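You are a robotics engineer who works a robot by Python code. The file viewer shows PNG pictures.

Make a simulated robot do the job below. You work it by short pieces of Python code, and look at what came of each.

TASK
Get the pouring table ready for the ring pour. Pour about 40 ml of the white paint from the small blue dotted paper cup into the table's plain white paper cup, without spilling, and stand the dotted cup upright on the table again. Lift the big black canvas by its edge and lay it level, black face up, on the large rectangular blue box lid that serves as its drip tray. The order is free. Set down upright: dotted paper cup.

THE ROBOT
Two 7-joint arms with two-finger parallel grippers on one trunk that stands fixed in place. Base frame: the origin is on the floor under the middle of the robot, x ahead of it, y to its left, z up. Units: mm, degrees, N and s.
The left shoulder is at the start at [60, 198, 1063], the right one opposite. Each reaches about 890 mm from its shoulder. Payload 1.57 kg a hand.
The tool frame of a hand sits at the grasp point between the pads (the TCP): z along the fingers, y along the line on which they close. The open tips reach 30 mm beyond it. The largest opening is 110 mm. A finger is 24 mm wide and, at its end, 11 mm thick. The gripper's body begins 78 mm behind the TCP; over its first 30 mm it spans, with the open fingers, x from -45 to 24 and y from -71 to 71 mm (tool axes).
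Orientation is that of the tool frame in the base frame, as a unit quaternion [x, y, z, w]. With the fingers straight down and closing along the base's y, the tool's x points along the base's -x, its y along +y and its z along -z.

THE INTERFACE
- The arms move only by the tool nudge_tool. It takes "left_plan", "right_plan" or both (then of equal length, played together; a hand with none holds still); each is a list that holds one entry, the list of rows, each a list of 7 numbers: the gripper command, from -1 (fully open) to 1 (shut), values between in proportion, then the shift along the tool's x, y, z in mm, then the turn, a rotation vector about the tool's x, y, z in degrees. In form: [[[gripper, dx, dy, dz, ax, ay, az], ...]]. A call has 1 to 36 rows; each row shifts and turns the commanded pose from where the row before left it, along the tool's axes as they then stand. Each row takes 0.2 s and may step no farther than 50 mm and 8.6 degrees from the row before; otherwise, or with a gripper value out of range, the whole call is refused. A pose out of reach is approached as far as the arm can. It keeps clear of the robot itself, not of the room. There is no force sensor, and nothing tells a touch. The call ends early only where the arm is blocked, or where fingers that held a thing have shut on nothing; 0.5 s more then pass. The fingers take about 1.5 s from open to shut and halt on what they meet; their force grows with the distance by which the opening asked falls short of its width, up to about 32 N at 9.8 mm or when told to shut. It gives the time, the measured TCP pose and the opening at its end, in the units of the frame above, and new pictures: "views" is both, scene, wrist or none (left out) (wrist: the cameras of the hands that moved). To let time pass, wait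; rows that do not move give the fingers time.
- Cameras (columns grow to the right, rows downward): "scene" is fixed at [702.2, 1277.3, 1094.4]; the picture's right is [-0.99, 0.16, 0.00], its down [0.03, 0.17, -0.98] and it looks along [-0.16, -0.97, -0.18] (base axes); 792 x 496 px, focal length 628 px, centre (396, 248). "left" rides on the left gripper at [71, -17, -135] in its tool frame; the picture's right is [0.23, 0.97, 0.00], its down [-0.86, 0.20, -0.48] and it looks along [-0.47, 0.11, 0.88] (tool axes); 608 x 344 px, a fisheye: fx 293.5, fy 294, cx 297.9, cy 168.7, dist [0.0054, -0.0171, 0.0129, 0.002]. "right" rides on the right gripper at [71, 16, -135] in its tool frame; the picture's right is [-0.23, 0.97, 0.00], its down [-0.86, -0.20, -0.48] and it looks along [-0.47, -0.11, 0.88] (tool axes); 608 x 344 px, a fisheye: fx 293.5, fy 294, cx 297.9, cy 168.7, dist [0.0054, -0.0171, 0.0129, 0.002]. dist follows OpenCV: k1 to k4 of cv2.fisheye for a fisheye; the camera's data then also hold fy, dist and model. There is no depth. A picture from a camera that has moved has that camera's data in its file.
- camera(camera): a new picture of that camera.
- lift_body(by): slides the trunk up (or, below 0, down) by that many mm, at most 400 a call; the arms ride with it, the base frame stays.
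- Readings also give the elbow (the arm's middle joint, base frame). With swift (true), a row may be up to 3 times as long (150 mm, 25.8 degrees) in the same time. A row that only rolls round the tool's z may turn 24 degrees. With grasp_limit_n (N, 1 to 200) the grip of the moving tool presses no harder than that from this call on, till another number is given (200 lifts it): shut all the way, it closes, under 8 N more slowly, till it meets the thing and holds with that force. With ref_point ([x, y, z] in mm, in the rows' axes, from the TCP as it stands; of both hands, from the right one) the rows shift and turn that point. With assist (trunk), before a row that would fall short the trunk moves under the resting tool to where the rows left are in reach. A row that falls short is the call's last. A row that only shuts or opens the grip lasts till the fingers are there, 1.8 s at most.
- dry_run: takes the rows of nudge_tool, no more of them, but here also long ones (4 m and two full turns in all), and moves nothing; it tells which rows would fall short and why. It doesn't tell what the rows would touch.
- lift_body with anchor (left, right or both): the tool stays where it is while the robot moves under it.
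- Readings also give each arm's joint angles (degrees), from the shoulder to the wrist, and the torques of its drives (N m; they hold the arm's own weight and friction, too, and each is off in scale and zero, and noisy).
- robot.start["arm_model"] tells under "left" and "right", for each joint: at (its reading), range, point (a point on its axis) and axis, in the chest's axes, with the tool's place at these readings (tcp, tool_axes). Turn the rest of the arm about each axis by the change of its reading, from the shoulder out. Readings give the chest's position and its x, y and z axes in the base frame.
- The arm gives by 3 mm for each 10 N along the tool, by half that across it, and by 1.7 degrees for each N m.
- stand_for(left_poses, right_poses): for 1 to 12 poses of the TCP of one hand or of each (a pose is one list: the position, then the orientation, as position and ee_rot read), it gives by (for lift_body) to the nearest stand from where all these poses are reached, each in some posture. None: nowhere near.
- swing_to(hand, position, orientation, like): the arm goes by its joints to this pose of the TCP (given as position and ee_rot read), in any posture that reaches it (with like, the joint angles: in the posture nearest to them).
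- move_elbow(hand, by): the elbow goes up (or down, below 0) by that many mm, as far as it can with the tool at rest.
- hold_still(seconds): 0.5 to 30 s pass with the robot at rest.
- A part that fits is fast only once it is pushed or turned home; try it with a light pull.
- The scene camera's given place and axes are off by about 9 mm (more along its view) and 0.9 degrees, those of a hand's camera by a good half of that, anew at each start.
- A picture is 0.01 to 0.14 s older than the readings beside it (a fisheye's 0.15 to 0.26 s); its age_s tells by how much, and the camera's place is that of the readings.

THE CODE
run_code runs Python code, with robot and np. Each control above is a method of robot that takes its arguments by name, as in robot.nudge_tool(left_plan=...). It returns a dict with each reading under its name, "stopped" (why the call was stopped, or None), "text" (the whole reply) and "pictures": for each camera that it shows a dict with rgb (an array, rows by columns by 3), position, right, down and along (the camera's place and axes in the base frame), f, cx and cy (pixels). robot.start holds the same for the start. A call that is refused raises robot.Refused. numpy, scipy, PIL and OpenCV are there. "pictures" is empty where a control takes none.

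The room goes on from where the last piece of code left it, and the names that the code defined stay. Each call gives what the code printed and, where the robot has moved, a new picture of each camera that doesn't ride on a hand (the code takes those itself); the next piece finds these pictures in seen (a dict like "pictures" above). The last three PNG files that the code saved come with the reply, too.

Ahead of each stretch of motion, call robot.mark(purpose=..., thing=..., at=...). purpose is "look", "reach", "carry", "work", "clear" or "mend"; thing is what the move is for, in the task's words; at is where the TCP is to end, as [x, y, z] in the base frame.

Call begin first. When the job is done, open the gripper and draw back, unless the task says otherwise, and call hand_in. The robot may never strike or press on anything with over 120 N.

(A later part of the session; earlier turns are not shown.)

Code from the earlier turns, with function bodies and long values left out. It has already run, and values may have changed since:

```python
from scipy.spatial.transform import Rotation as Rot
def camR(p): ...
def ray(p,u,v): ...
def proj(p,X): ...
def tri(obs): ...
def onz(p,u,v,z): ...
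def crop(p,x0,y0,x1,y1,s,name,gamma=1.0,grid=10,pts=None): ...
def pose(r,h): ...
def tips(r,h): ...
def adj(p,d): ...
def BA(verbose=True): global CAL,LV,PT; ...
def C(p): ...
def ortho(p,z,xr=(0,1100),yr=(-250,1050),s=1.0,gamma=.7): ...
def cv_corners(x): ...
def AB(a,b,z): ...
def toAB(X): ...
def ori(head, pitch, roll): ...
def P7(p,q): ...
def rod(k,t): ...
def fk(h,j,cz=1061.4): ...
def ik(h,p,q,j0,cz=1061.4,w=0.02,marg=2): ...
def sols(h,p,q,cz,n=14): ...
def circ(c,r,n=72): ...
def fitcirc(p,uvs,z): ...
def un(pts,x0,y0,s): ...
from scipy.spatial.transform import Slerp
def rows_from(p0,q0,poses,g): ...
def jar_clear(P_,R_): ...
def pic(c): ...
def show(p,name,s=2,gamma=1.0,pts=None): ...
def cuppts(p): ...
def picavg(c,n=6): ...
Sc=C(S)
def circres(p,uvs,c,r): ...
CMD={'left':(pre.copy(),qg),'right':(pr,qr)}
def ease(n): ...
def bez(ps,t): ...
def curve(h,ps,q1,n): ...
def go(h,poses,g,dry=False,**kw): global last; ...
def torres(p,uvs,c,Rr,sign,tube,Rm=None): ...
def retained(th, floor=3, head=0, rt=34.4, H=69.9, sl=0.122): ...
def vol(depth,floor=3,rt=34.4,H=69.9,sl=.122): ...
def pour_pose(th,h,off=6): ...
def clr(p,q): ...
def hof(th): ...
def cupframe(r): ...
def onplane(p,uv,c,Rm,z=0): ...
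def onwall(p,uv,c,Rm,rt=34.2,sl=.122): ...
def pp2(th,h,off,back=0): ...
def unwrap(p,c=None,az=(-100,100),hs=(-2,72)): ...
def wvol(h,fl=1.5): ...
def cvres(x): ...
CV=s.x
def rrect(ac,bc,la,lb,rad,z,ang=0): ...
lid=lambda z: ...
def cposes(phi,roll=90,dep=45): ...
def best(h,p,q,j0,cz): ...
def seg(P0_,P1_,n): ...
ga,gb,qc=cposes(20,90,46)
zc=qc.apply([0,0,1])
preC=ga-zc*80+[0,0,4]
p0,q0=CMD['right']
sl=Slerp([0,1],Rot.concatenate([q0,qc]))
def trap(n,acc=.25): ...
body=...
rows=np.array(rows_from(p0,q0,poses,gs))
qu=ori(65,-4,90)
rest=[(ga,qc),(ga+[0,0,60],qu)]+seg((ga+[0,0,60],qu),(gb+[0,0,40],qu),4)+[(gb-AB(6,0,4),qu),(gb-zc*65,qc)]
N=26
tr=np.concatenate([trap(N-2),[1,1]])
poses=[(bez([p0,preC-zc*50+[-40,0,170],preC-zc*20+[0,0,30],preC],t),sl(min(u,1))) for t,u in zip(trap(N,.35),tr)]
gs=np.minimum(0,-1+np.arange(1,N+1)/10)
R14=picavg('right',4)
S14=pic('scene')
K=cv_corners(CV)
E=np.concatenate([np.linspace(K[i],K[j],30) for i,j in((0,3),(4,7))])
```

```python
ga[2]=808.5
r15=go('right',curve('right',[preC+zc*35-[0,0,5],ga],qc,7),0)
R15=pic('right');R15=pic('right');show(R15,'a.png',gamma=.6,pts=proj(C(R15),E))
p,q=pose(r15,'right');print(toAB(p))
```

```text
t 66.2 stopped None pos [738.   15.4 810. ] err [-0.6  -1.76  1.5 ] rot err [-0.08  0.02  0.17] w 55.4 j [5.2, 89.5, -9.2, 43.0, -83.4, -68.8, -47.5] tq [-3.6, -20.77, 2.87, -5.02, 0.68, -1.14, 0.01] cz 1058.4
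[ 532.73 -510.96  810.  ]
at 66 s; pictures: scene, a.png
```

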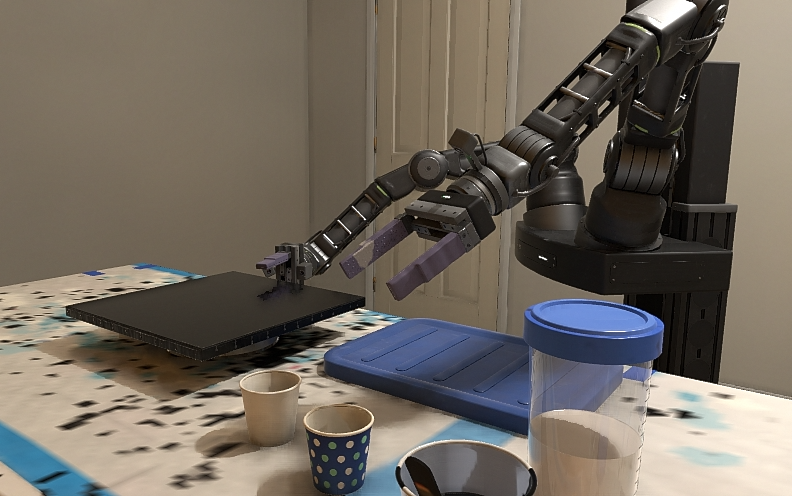

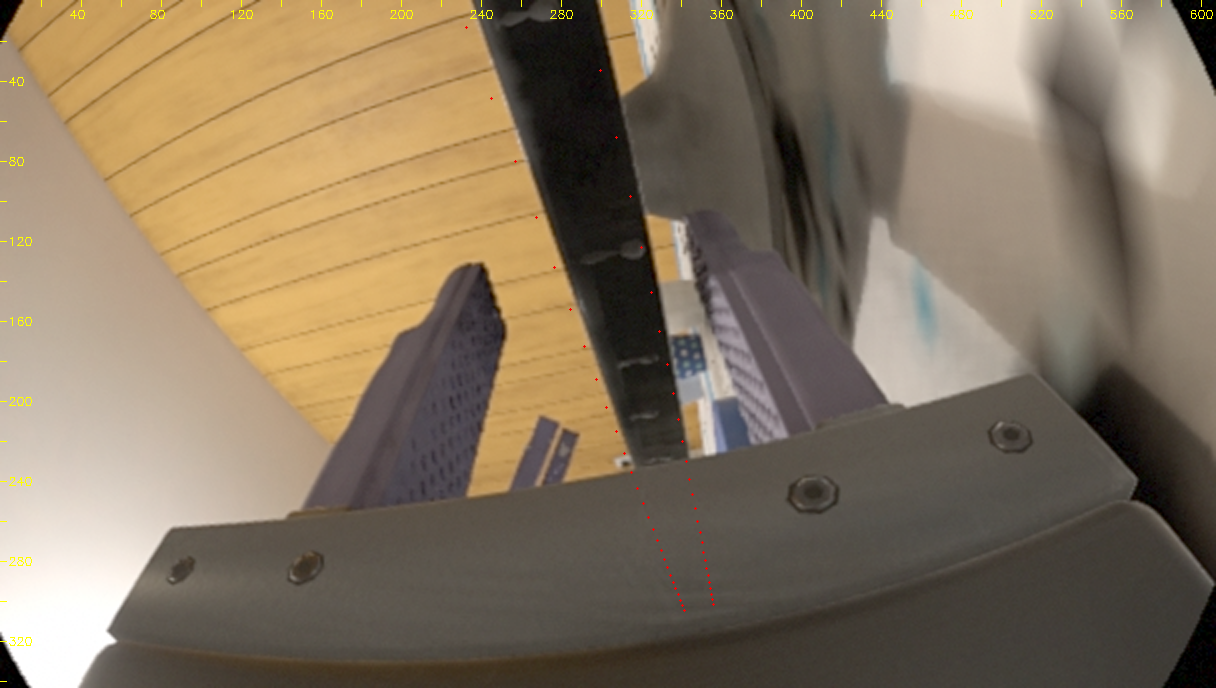

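```python
ga2=ga+zc*1.5-[0,0,3]
r16=go('right',[((ga+ga2)/2,qc),(ga2,qc),(ga2,qc)],[.2,.4,1],grasp_limit_n=200)
pic('right');R16=pic('right');S16=pic('scene');show(R16,'a.png',gamma=.6,pts=proj(C(R16),E))
crop(S16,50,220,390,380,4,'b.png',0.6,pts=proj(Sc,K))
```

```text
t 68.3 stopped None pos [739.4  18.1 806.9] err [ 0.17 -0.42  1.4 ] rot err [-0.84  0.35  0.17] w 18.0 j [5.0, 89.6, -9.5, 42.7, -83.6, -68.3, -47.0] tq [-4.44, -21.51, 4.11, -5.85, 1.03, -2.24, -0.01] cz 1058.4
at 68 s; pictures: scene, a.png, b.png
```

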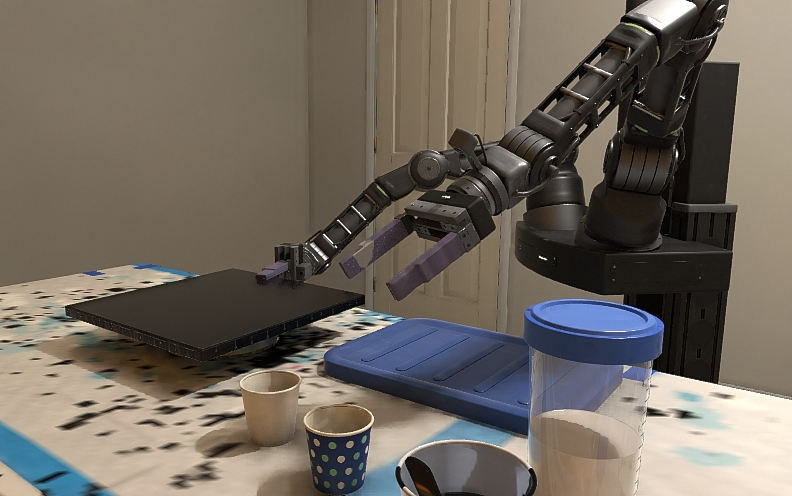

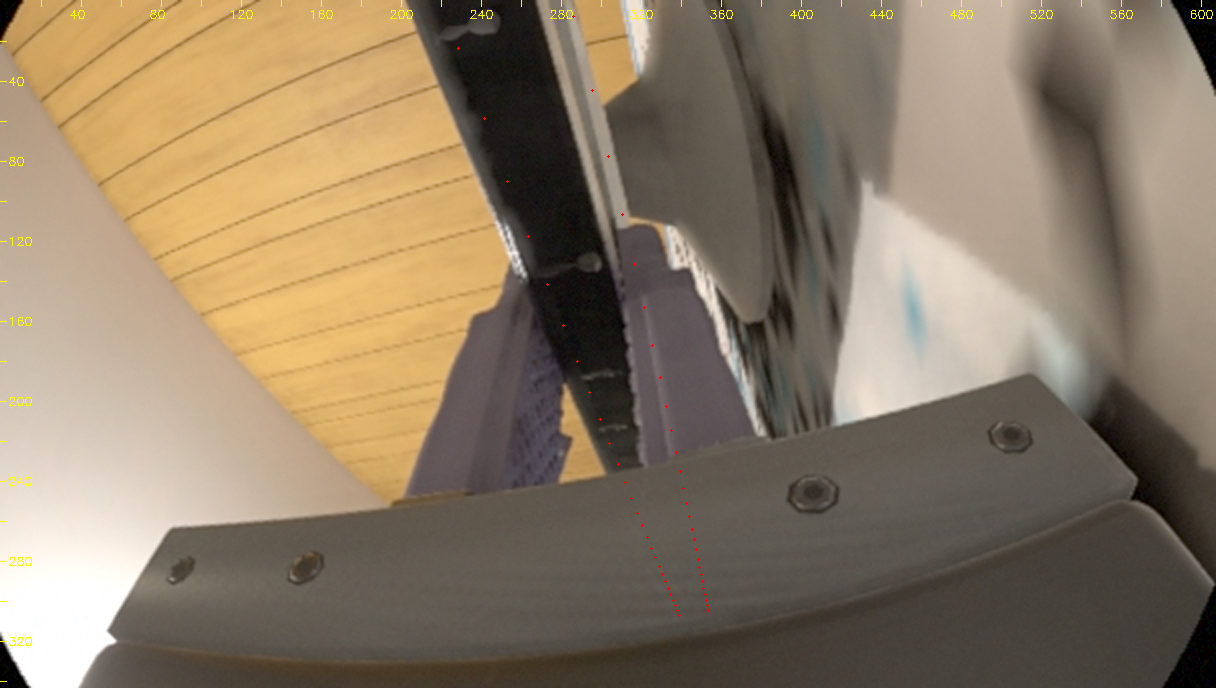

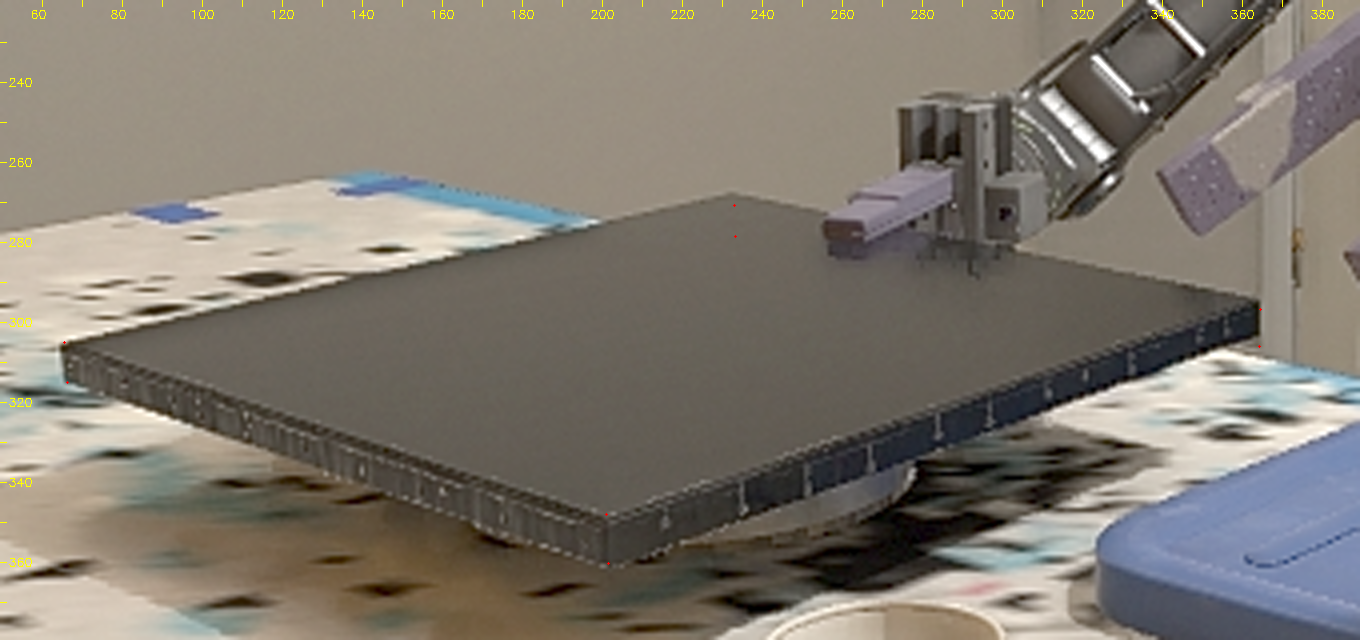

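```python
robot.mark(purpose='carry',thing='big black canvas',at=gb.tolist())
qu=ori(65,-1.5,90)
r17=go('right',curve('right',[ga2+[0,0,55]],qu,8),1)
pic('right');R17=pic('right');S17=pic('scene');show(R17,'a.png',gamma=.6)
crop(S17,50,200,390,380,4,'b.png',0.6,pts=proj(Sc,K+[0,0,60]))
```

```text
t 70.1 stopped None pos [737.5  16.8 863.5] err [-1.73 -1.72  3.  ] rot err [-0.24  0.05  0.01] w 18.0 j [3.1, 80.0, -8.4, 53.7, -82.0, -68.6, -49.2] tq [-4.44, -22.45, 5.53, -6.4, 1.13, -2.83, 0.08] cz 1058.4
at 70 s; pictures: scene, a.png, b.png
```

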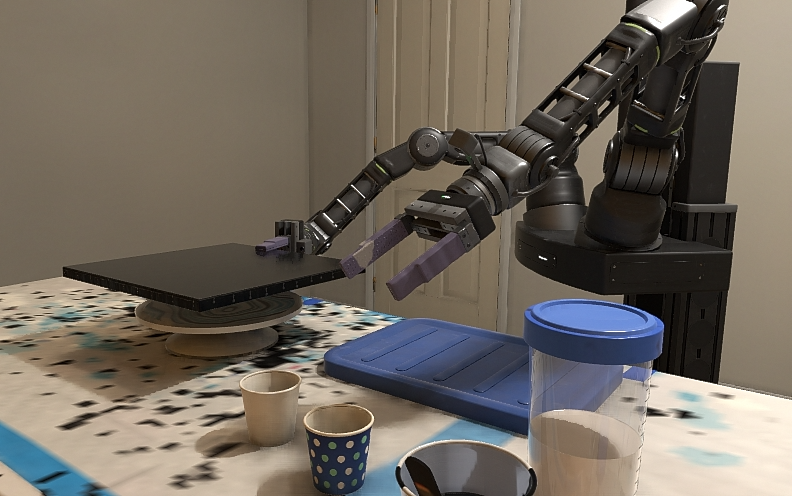

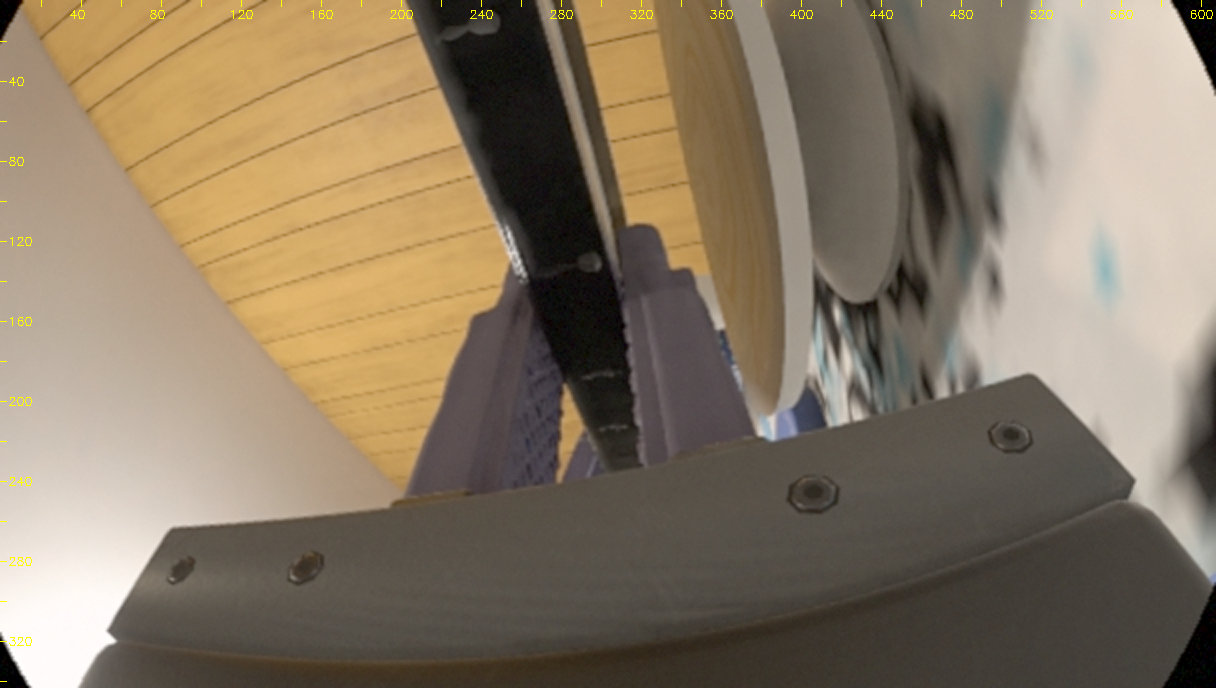

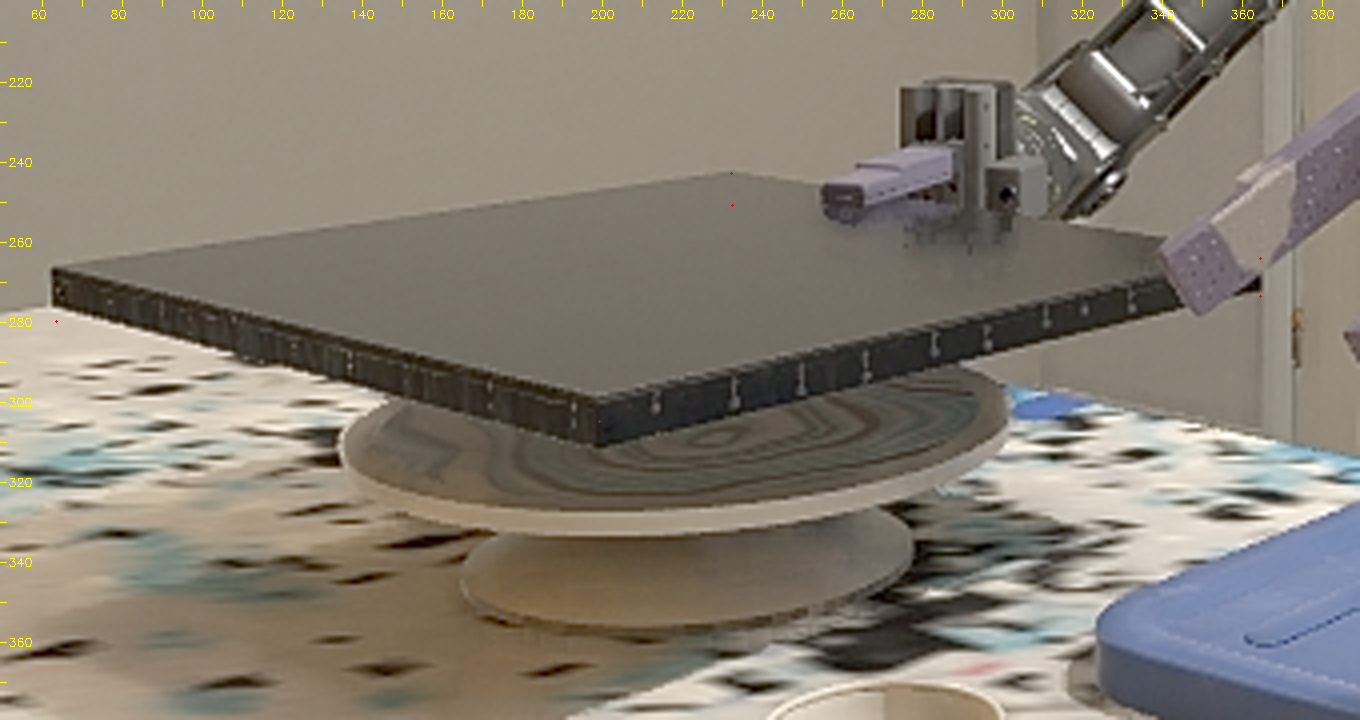

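```python
ql_=ori(65,-.3,90)
gb=AB(390.5,-88.5,775.5);hov=gb+[0,0,24]
p0,q0=CMD['right'];sl=Slerp([0,1],Rot.concatenate([q0,ql_]))
poses=[(bez([p0,AB(450,-340,852),AB(400,-130,850),AB(393,-88.5,850),hov],t),sl(min(1,2*t))) for t in trap(24,.4)]
print([tuple(toAB(p).round().astype(int).tolist()) for p,q in poses])
print(robot.dry_run(right_plan=[rows_from(p0,q0,poses+[(gb-[0,0,3],qc),(gb-zc*70,qc)],1)])['text'])
r18=go('right',poses,1)
if r18:
    pic('right');R18=picavg('right',3);S18=picavg('scene',3)
    lid=lambda z:rrect(567.5,-29,280,398,45,z)
    show(R18,'a.png',gamma=.6,pts=proj(C(R18),np.concatenate([lid(741),lid(768)])))
    p,q=pose(r18,'right');print(toAB(p));p16,_=pose(r16,'right')
    K2=K+(p-p16)*[1,1,0]+[0,0,p[2]-803.5]
    crop(S18,290,250,700,460,3,'b.png',0.6,pts=proj(Sc,K2))
```

```text
[(534, -506, 860), (529, -497, 860), (522, -480, 859), (512, -458, 858), (500, -431, 857), (487, -398, 856), (473, -363, 855), (460, -326, 854), (448, -289, 852), (437, -254, 851), (427, -222, 850), (419, -193, 848), (412, -168, 846), (406, -146, 843), (401, -128, 840), (398, -114, 836), (395, -104, 831), (393, -97, 825), (392, -92, 819), (391, -90, 813), (391, -89, 808), (391, -89, 803), (391, -89, 800), (390, -88, 800)]
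every row is in reach
t 75.2 stopped None pos [337.8 212.9 801.5] err [-0.9  -0.65  2.  ] rot err [ 0.11 -0.04  0.25] w 18.0 j [8.5, 87.8, 20.3, 124.5, -52.4, -69.7, -138.3] tq [-2.46, -12.31, 11.97, 1.48, -1.5, -2.48, 0.05] cz 1055.8
[389.4  -88.32 801.5 ]
at 75 s; pictures: scene, a.png, b.png
```

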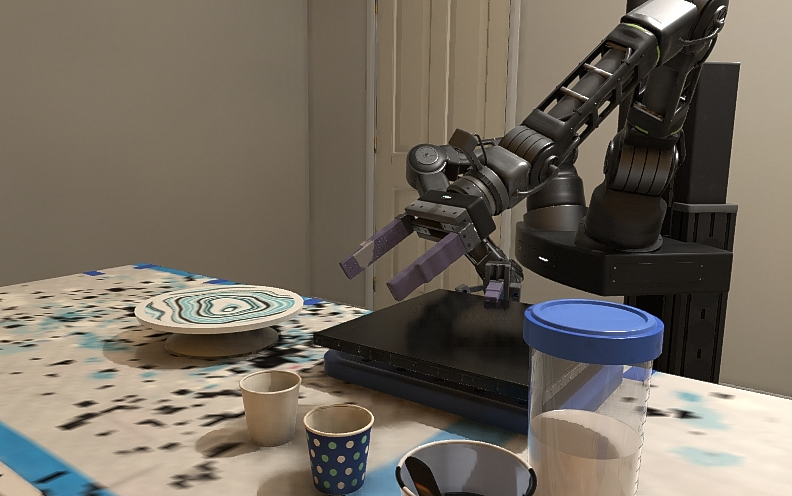

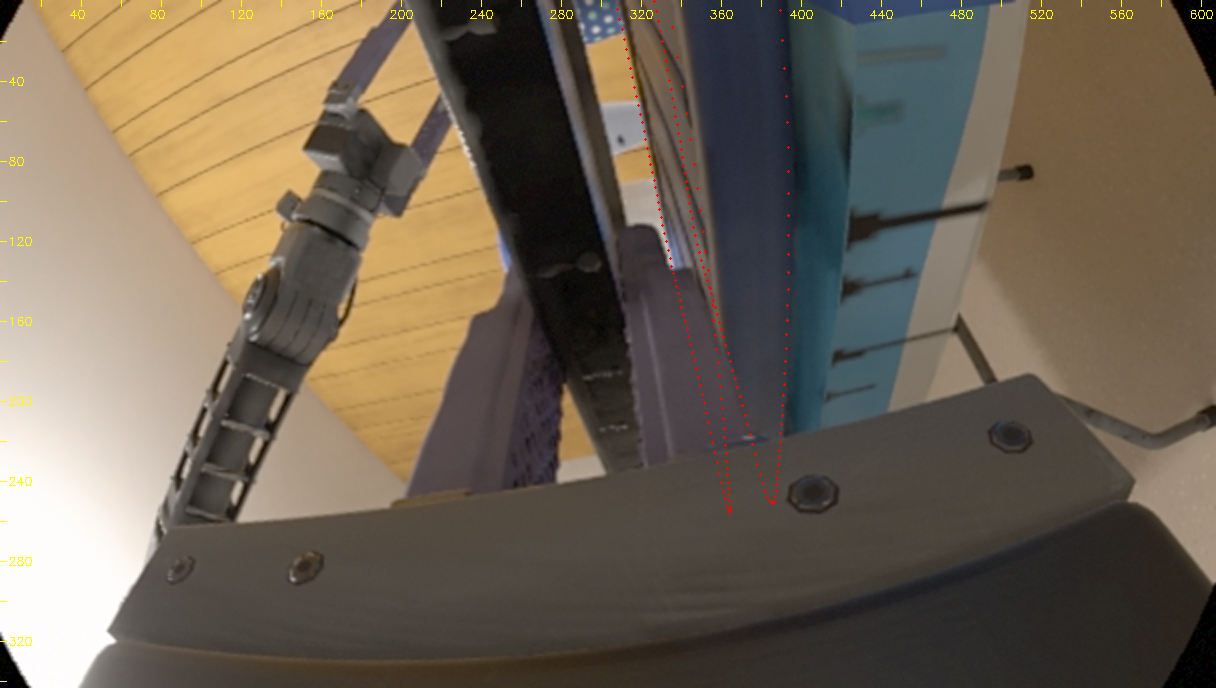

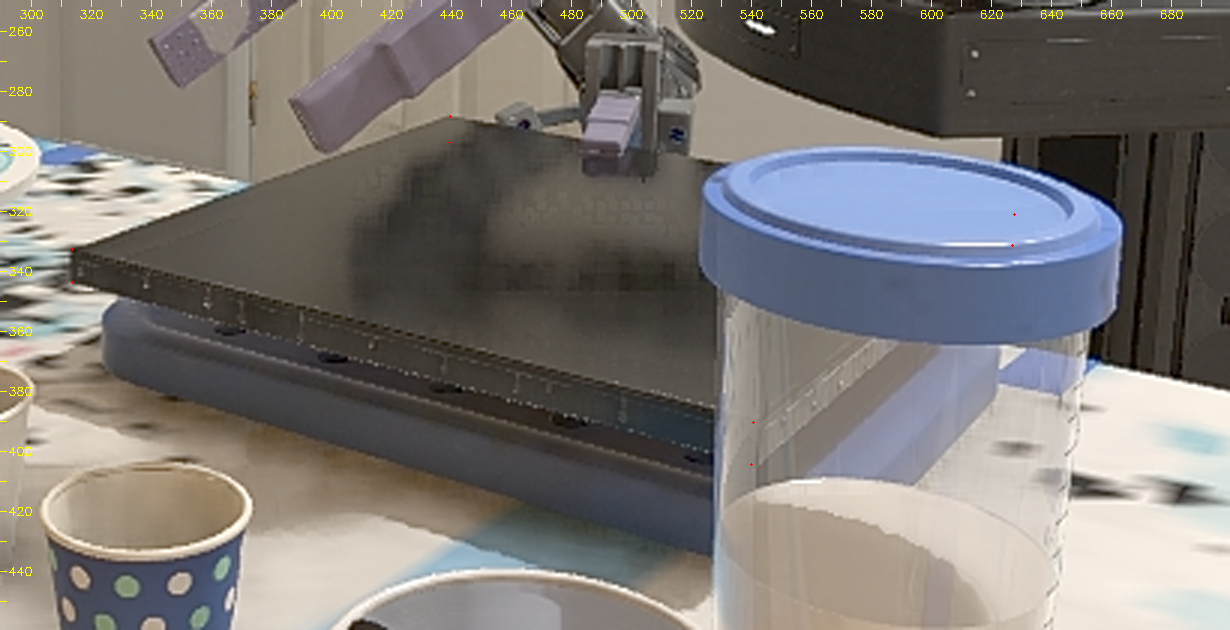

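```python
gb=AB(390,-88.5,774.5)
robot.mark(purpose='carry',thing='big black canvas',at=gb.tolist())
r19=go('right',curve('right',[gb],ori(65,-.1,90),7),1)
pic('right');R19=picavg('right',3);S19=picavg('scene',3)
show(R19,'a.png',gamma=.6,pts=proj(C(R19),np.concatenate([lid(741),lid(768)])))
p,q=pose(r19,'right');print(toAB(p))
K2=K+(p-p16)*[1,1,0]+[0,0,p[2]-803.5]
crop(S19,290,250,700,460,3,'b.png',0.6,pts=proj(Sc,K2))
```

```text
t 76.9 stopped None pos [337.2 214.1 775.8] err [-1.15  0.91  1.3 ] rot err [-0.09  0.04 -0.16] w 18.0 j [12.7, 93.2, 20.1, 120.5, -56.2, -67.3, -140.0] tq [-2.07, -11.86, 11.54, 1.85, -1.39, -2.26, 0.05] cz 1058.7
[389.83 -87.04 775.8 ]
at 77 s; pictures: scene, a.png, b.png
```

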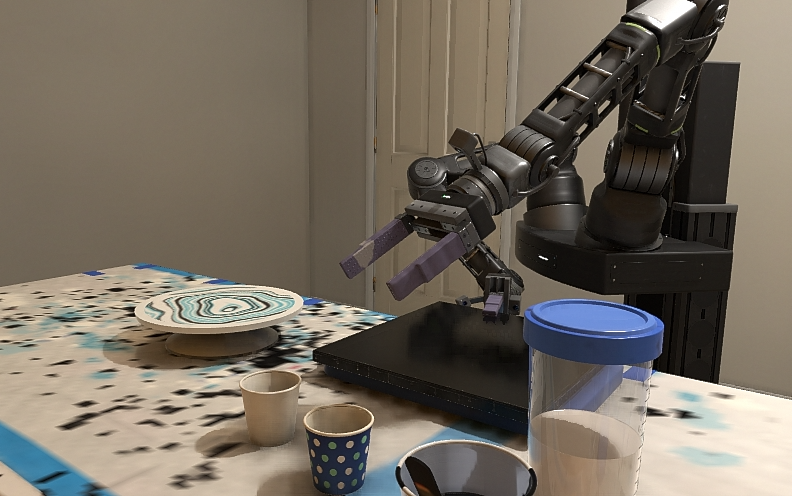

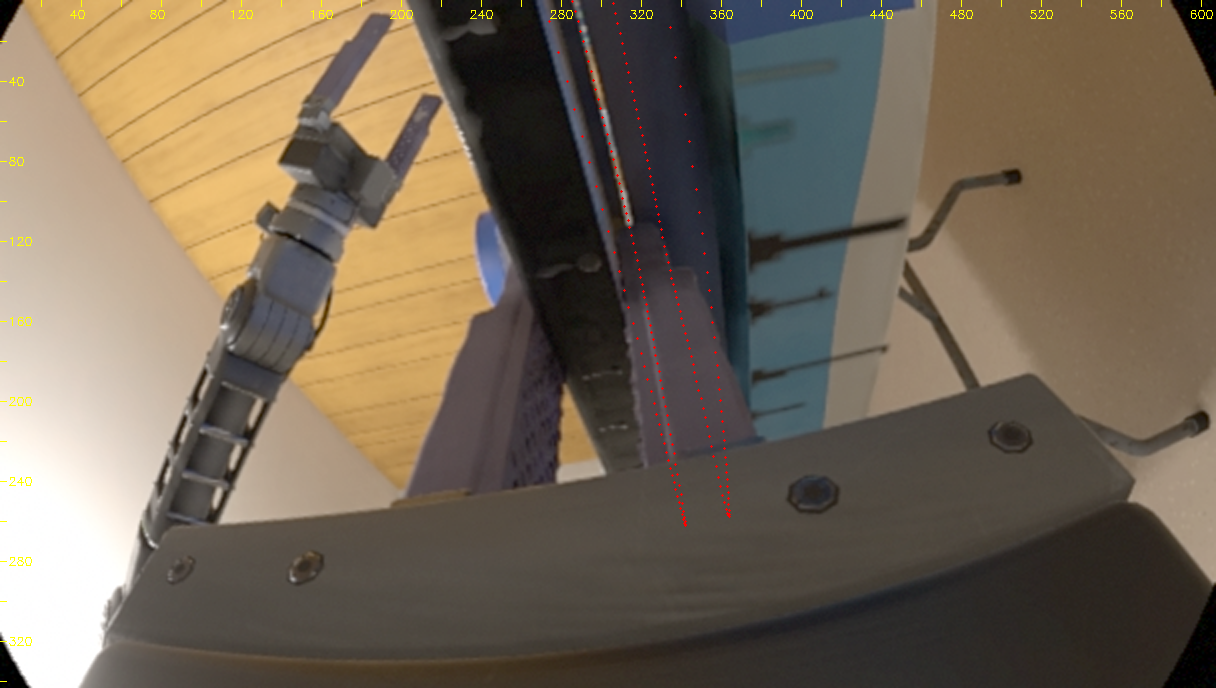

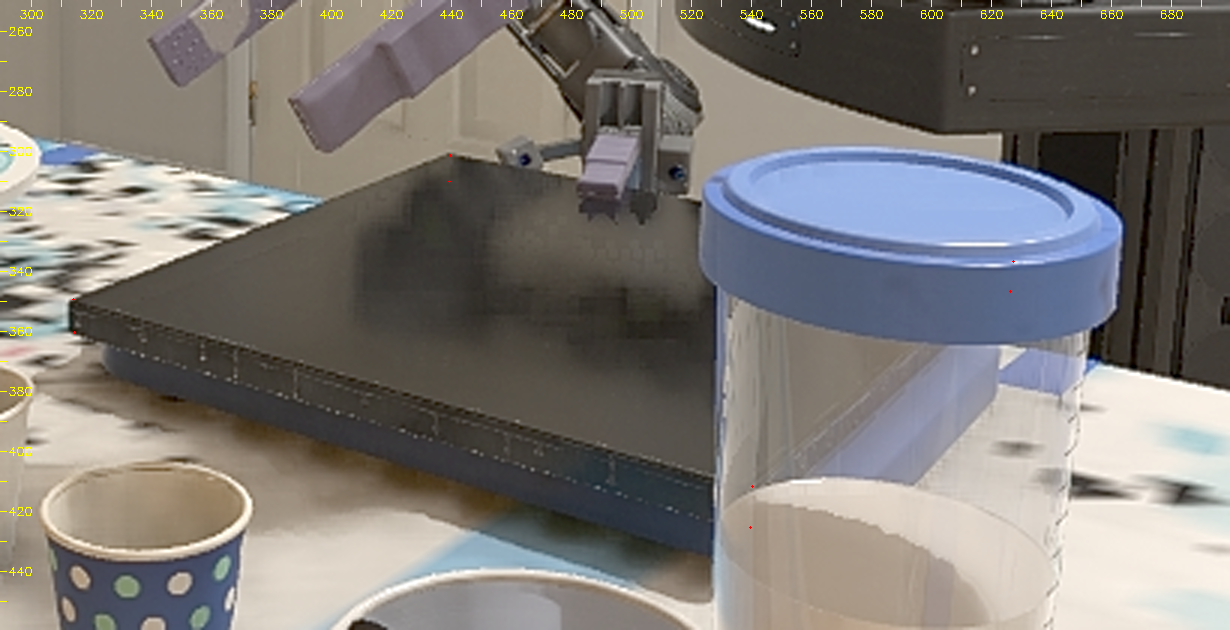

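```python
gb2=gb-[0,0,2]
go_=1-2*27/110
r20=go('right',[(gb-[0,0,1],qc),(gb2,qc),(gb2,qc)],1)
out=gb2-zc*72+AB(-10,-6,0)
robot.mark(purpose='clear',thing='big black canvas',at=out.tolist())
r21=go('right',[(gb2,qc)],go_)
pic('right');R21=picavg('right',3);S21=picavg('scene',3)
show(R21,'a.png',gamma=.5)
crop(S21,290,250,700,460,3,'b.png',0.6,pts=proj(Sc,K2))
```

```text
t 77.6 stopped None pos [337.5 214.2 773.7] err [-0.85  1.01  1.2 ] rot err [ 0.    0.   -0.16] w 18.0 j [12.6, 93.3, 20.0, 120.4, -56.3, -67.4, -140.0] tq [-2.18, -11.68, 11.87, 1.84, -1.48, -2.26, -0.03] cz 1058.7
t 79.4 stopped None pos [337.8 212.5 774.3] err [-0.55 -0.69  1.8 ] rot err [-0.04  0.18 -0.15] w 26.7 j [12.6, 93.3, 19.9, 120.3, -56.2, -67.3, -139.8] tq [-1.88, -10.07, 8.66, 1.51, -0.79, -1.21, -0.04] cz 1058.7
at 79 s; pictures: scene, a.png, b.png
```

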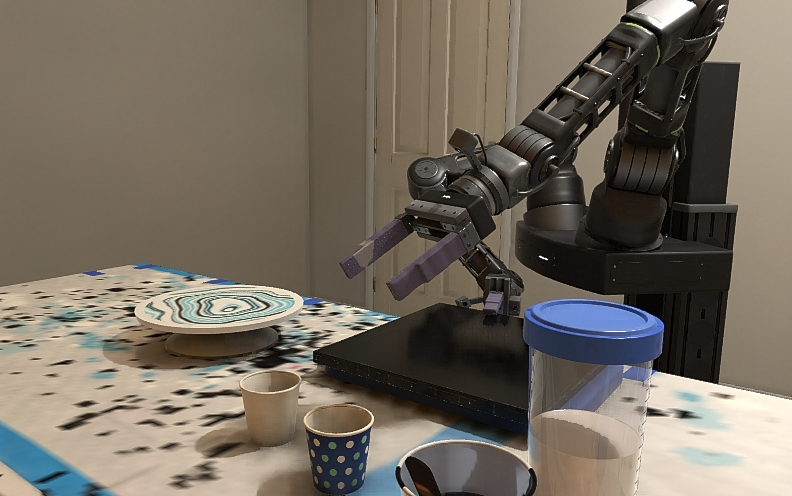

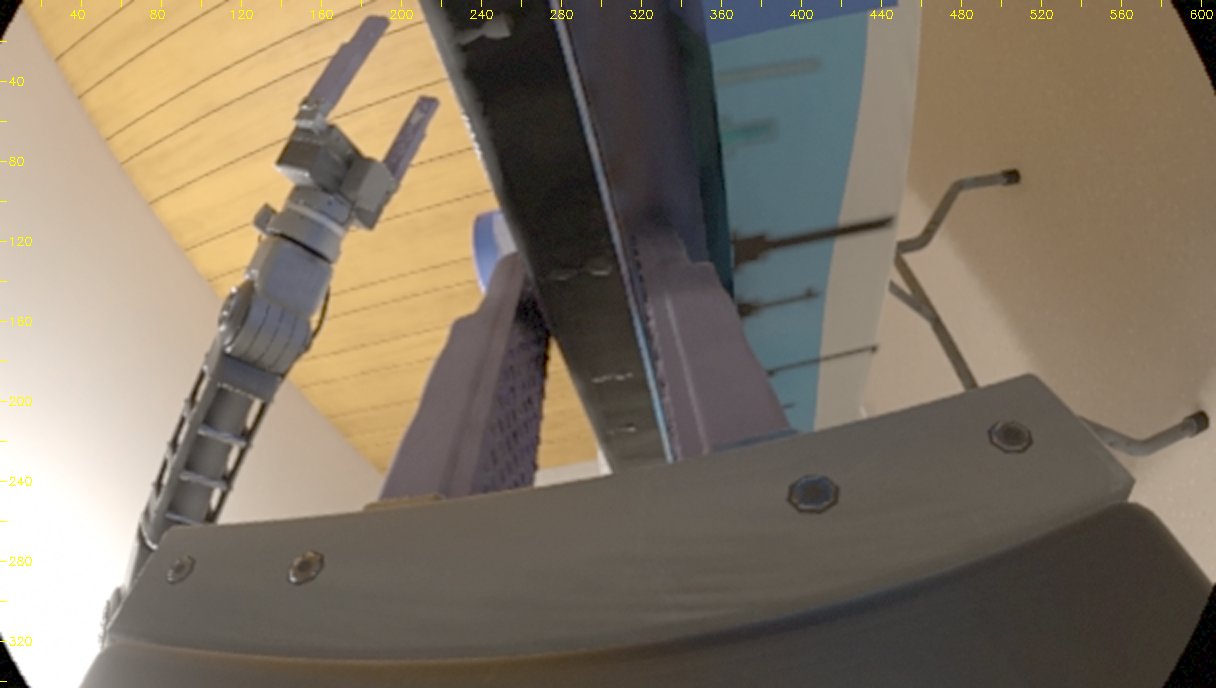

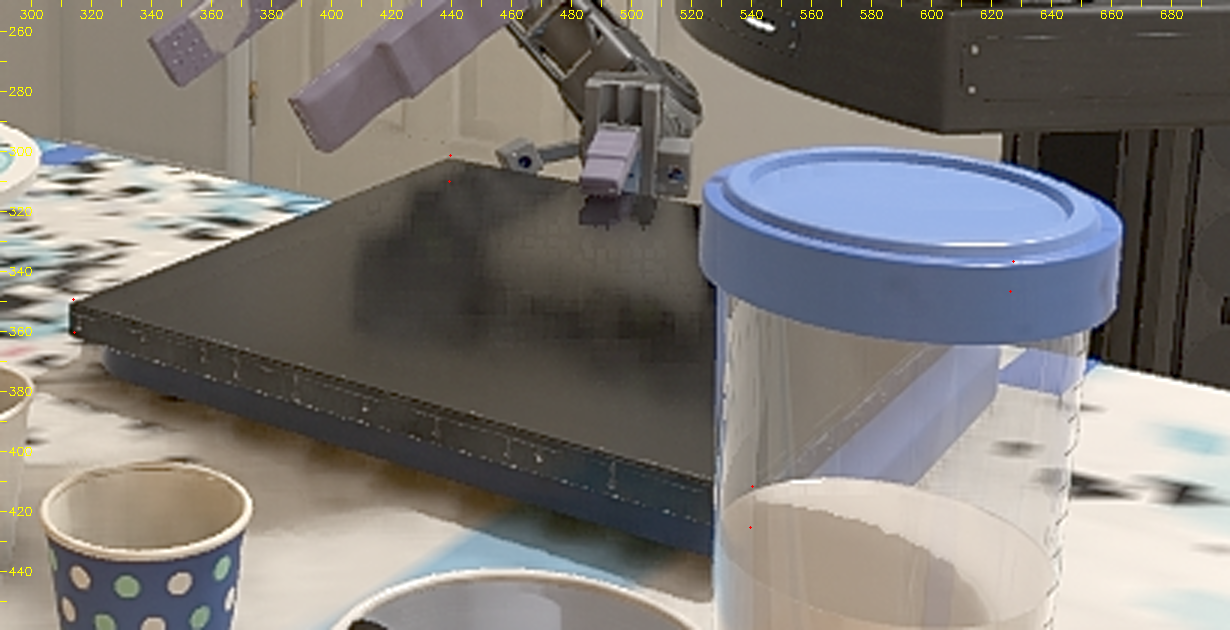

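```python
ok=None
for d,sh,hh in((125,25,72),(110,25,72),(100,10,70),(80,0,65)):
    out=gb2-zc*d+[sh,-sh*.4,0];q1=ori(hh,0,90);sl=Slerp([0,1],Rot.concatenate([qc,q1]))
    tt=trap(13,.35)
    poses=[(bez([gb2,gb2-zc*d*.6,out],t),sl(max(0,(t-.4)/.6))) for t in np.minimum(tt,1)]
    tipa=np.array([toAB(p+q.apply([[14,0,30],[-12,0,30]]))[:,0].max() for p,q in poses])
    gs=np.where(np.concatenate([[999],tipa[:-1]])<368,-1,go_)
    t=robot.dry_run(right_plan=[rows_from(*CMD['right'],poses,gs)])['text'];print(d,t,tipa.round())
    if 'every row' in t: ok=True;break
if ok:
    robot.mark(purpose='clear',thing='big black canvas',at=out.tolist())
    r22=go('right',poses,gs)
    pic('right');R22=picavg('right',3);S22=picavg('scene',4);L22=picavg('left',4)
    show(R22,'a.png',gamma=.6);show(S22,'b.png',gamma=.8);show(L22,'c.png')
```

```text
125 every row is in reach [420. 413. 403. 391. 378. 367. 356. 345. 336. 328. 321. 318. 316.]
t 82.2 stopped None pos [311.   90.1 773.3] err [0.48 0.2  0.8 ] rot err [ 0.01  0.08 -0.15] w 110.1 j [24.4, 79.3, 5.6, 130.0, -80.9, -66.8, -128.2] tq [-1.58, -10.27, 5.51, 2.1, -0.7, -1.41, 0.03] cz 1057.9
at 82 s; pictures: scene, a.png, b.png, c.png
```

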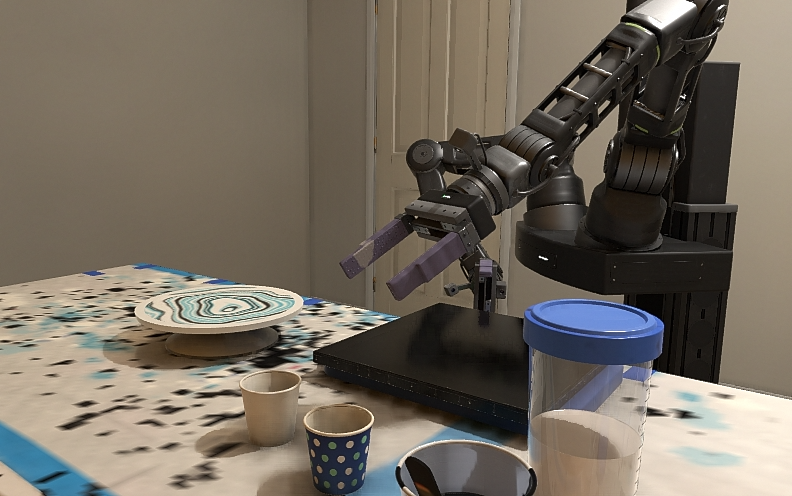

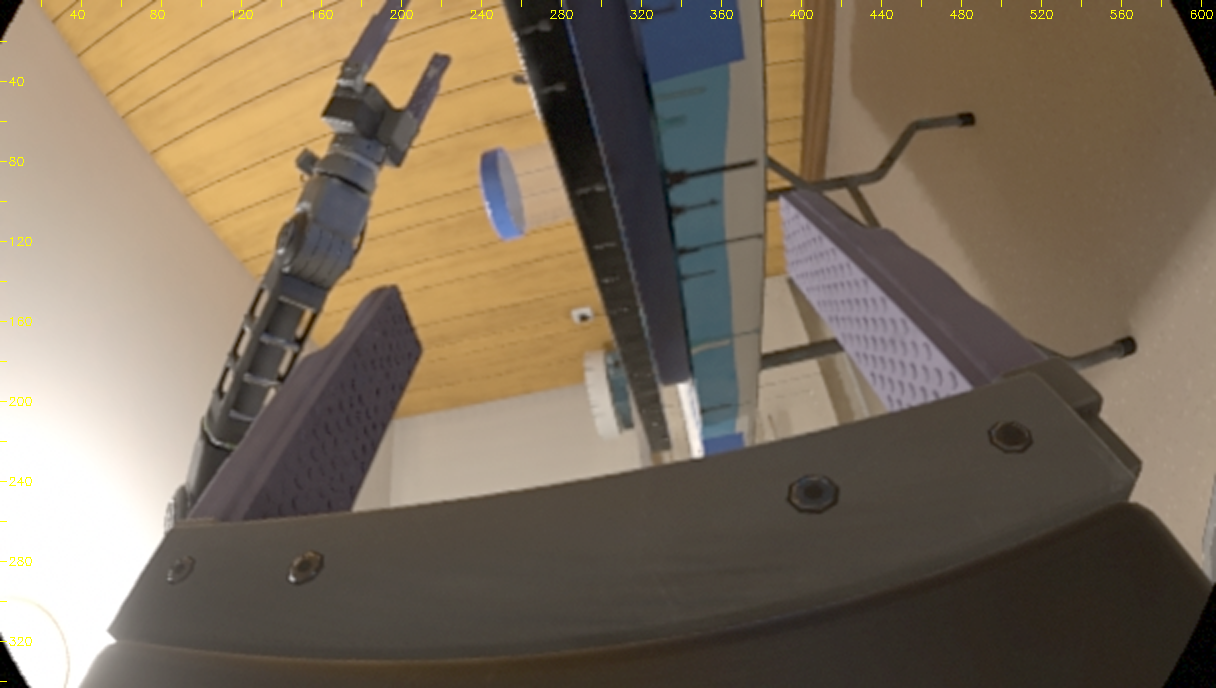

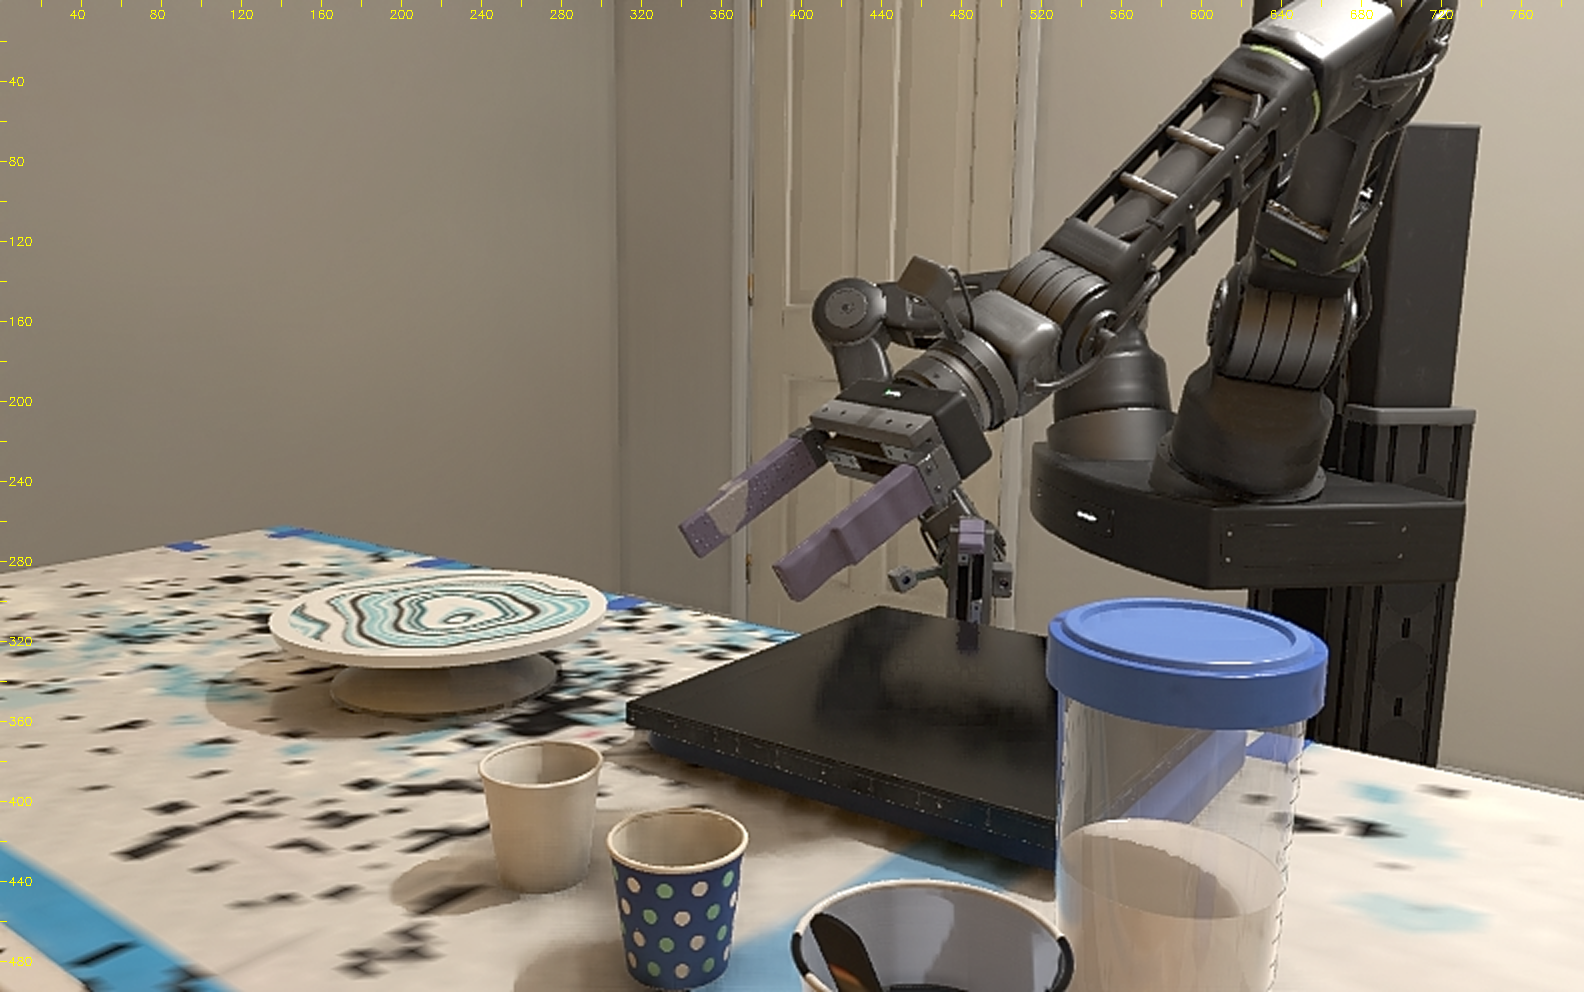

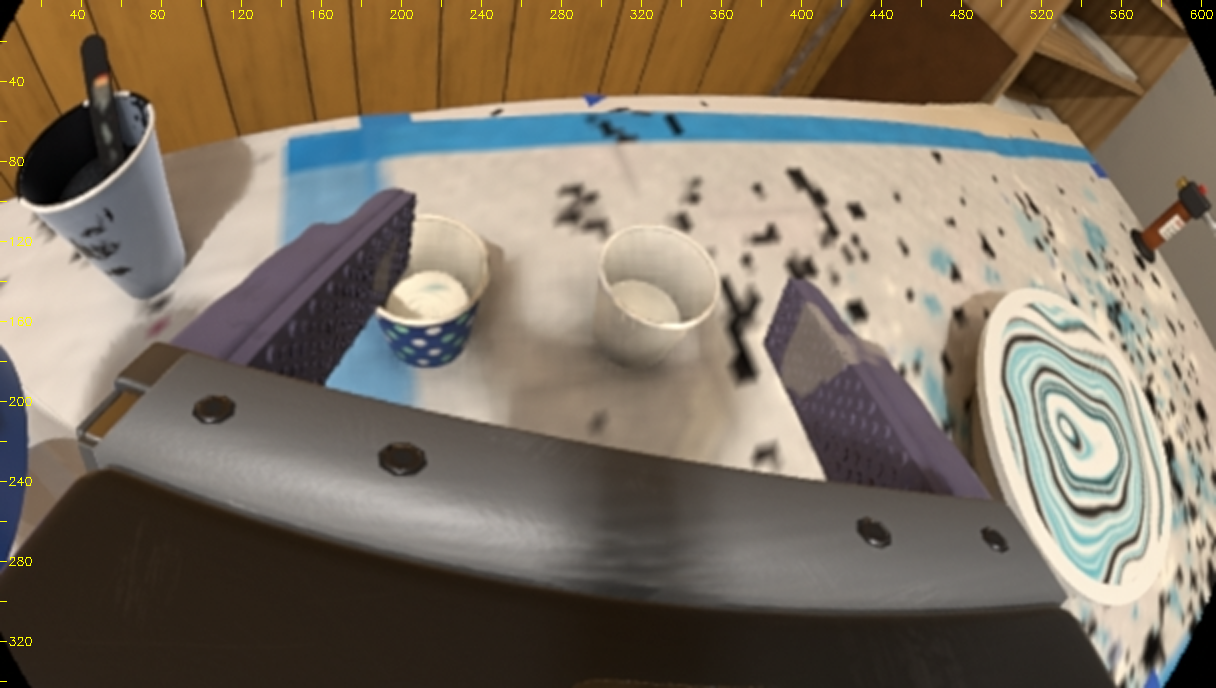

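Request:
hand_in()

```text
Handed in.
```

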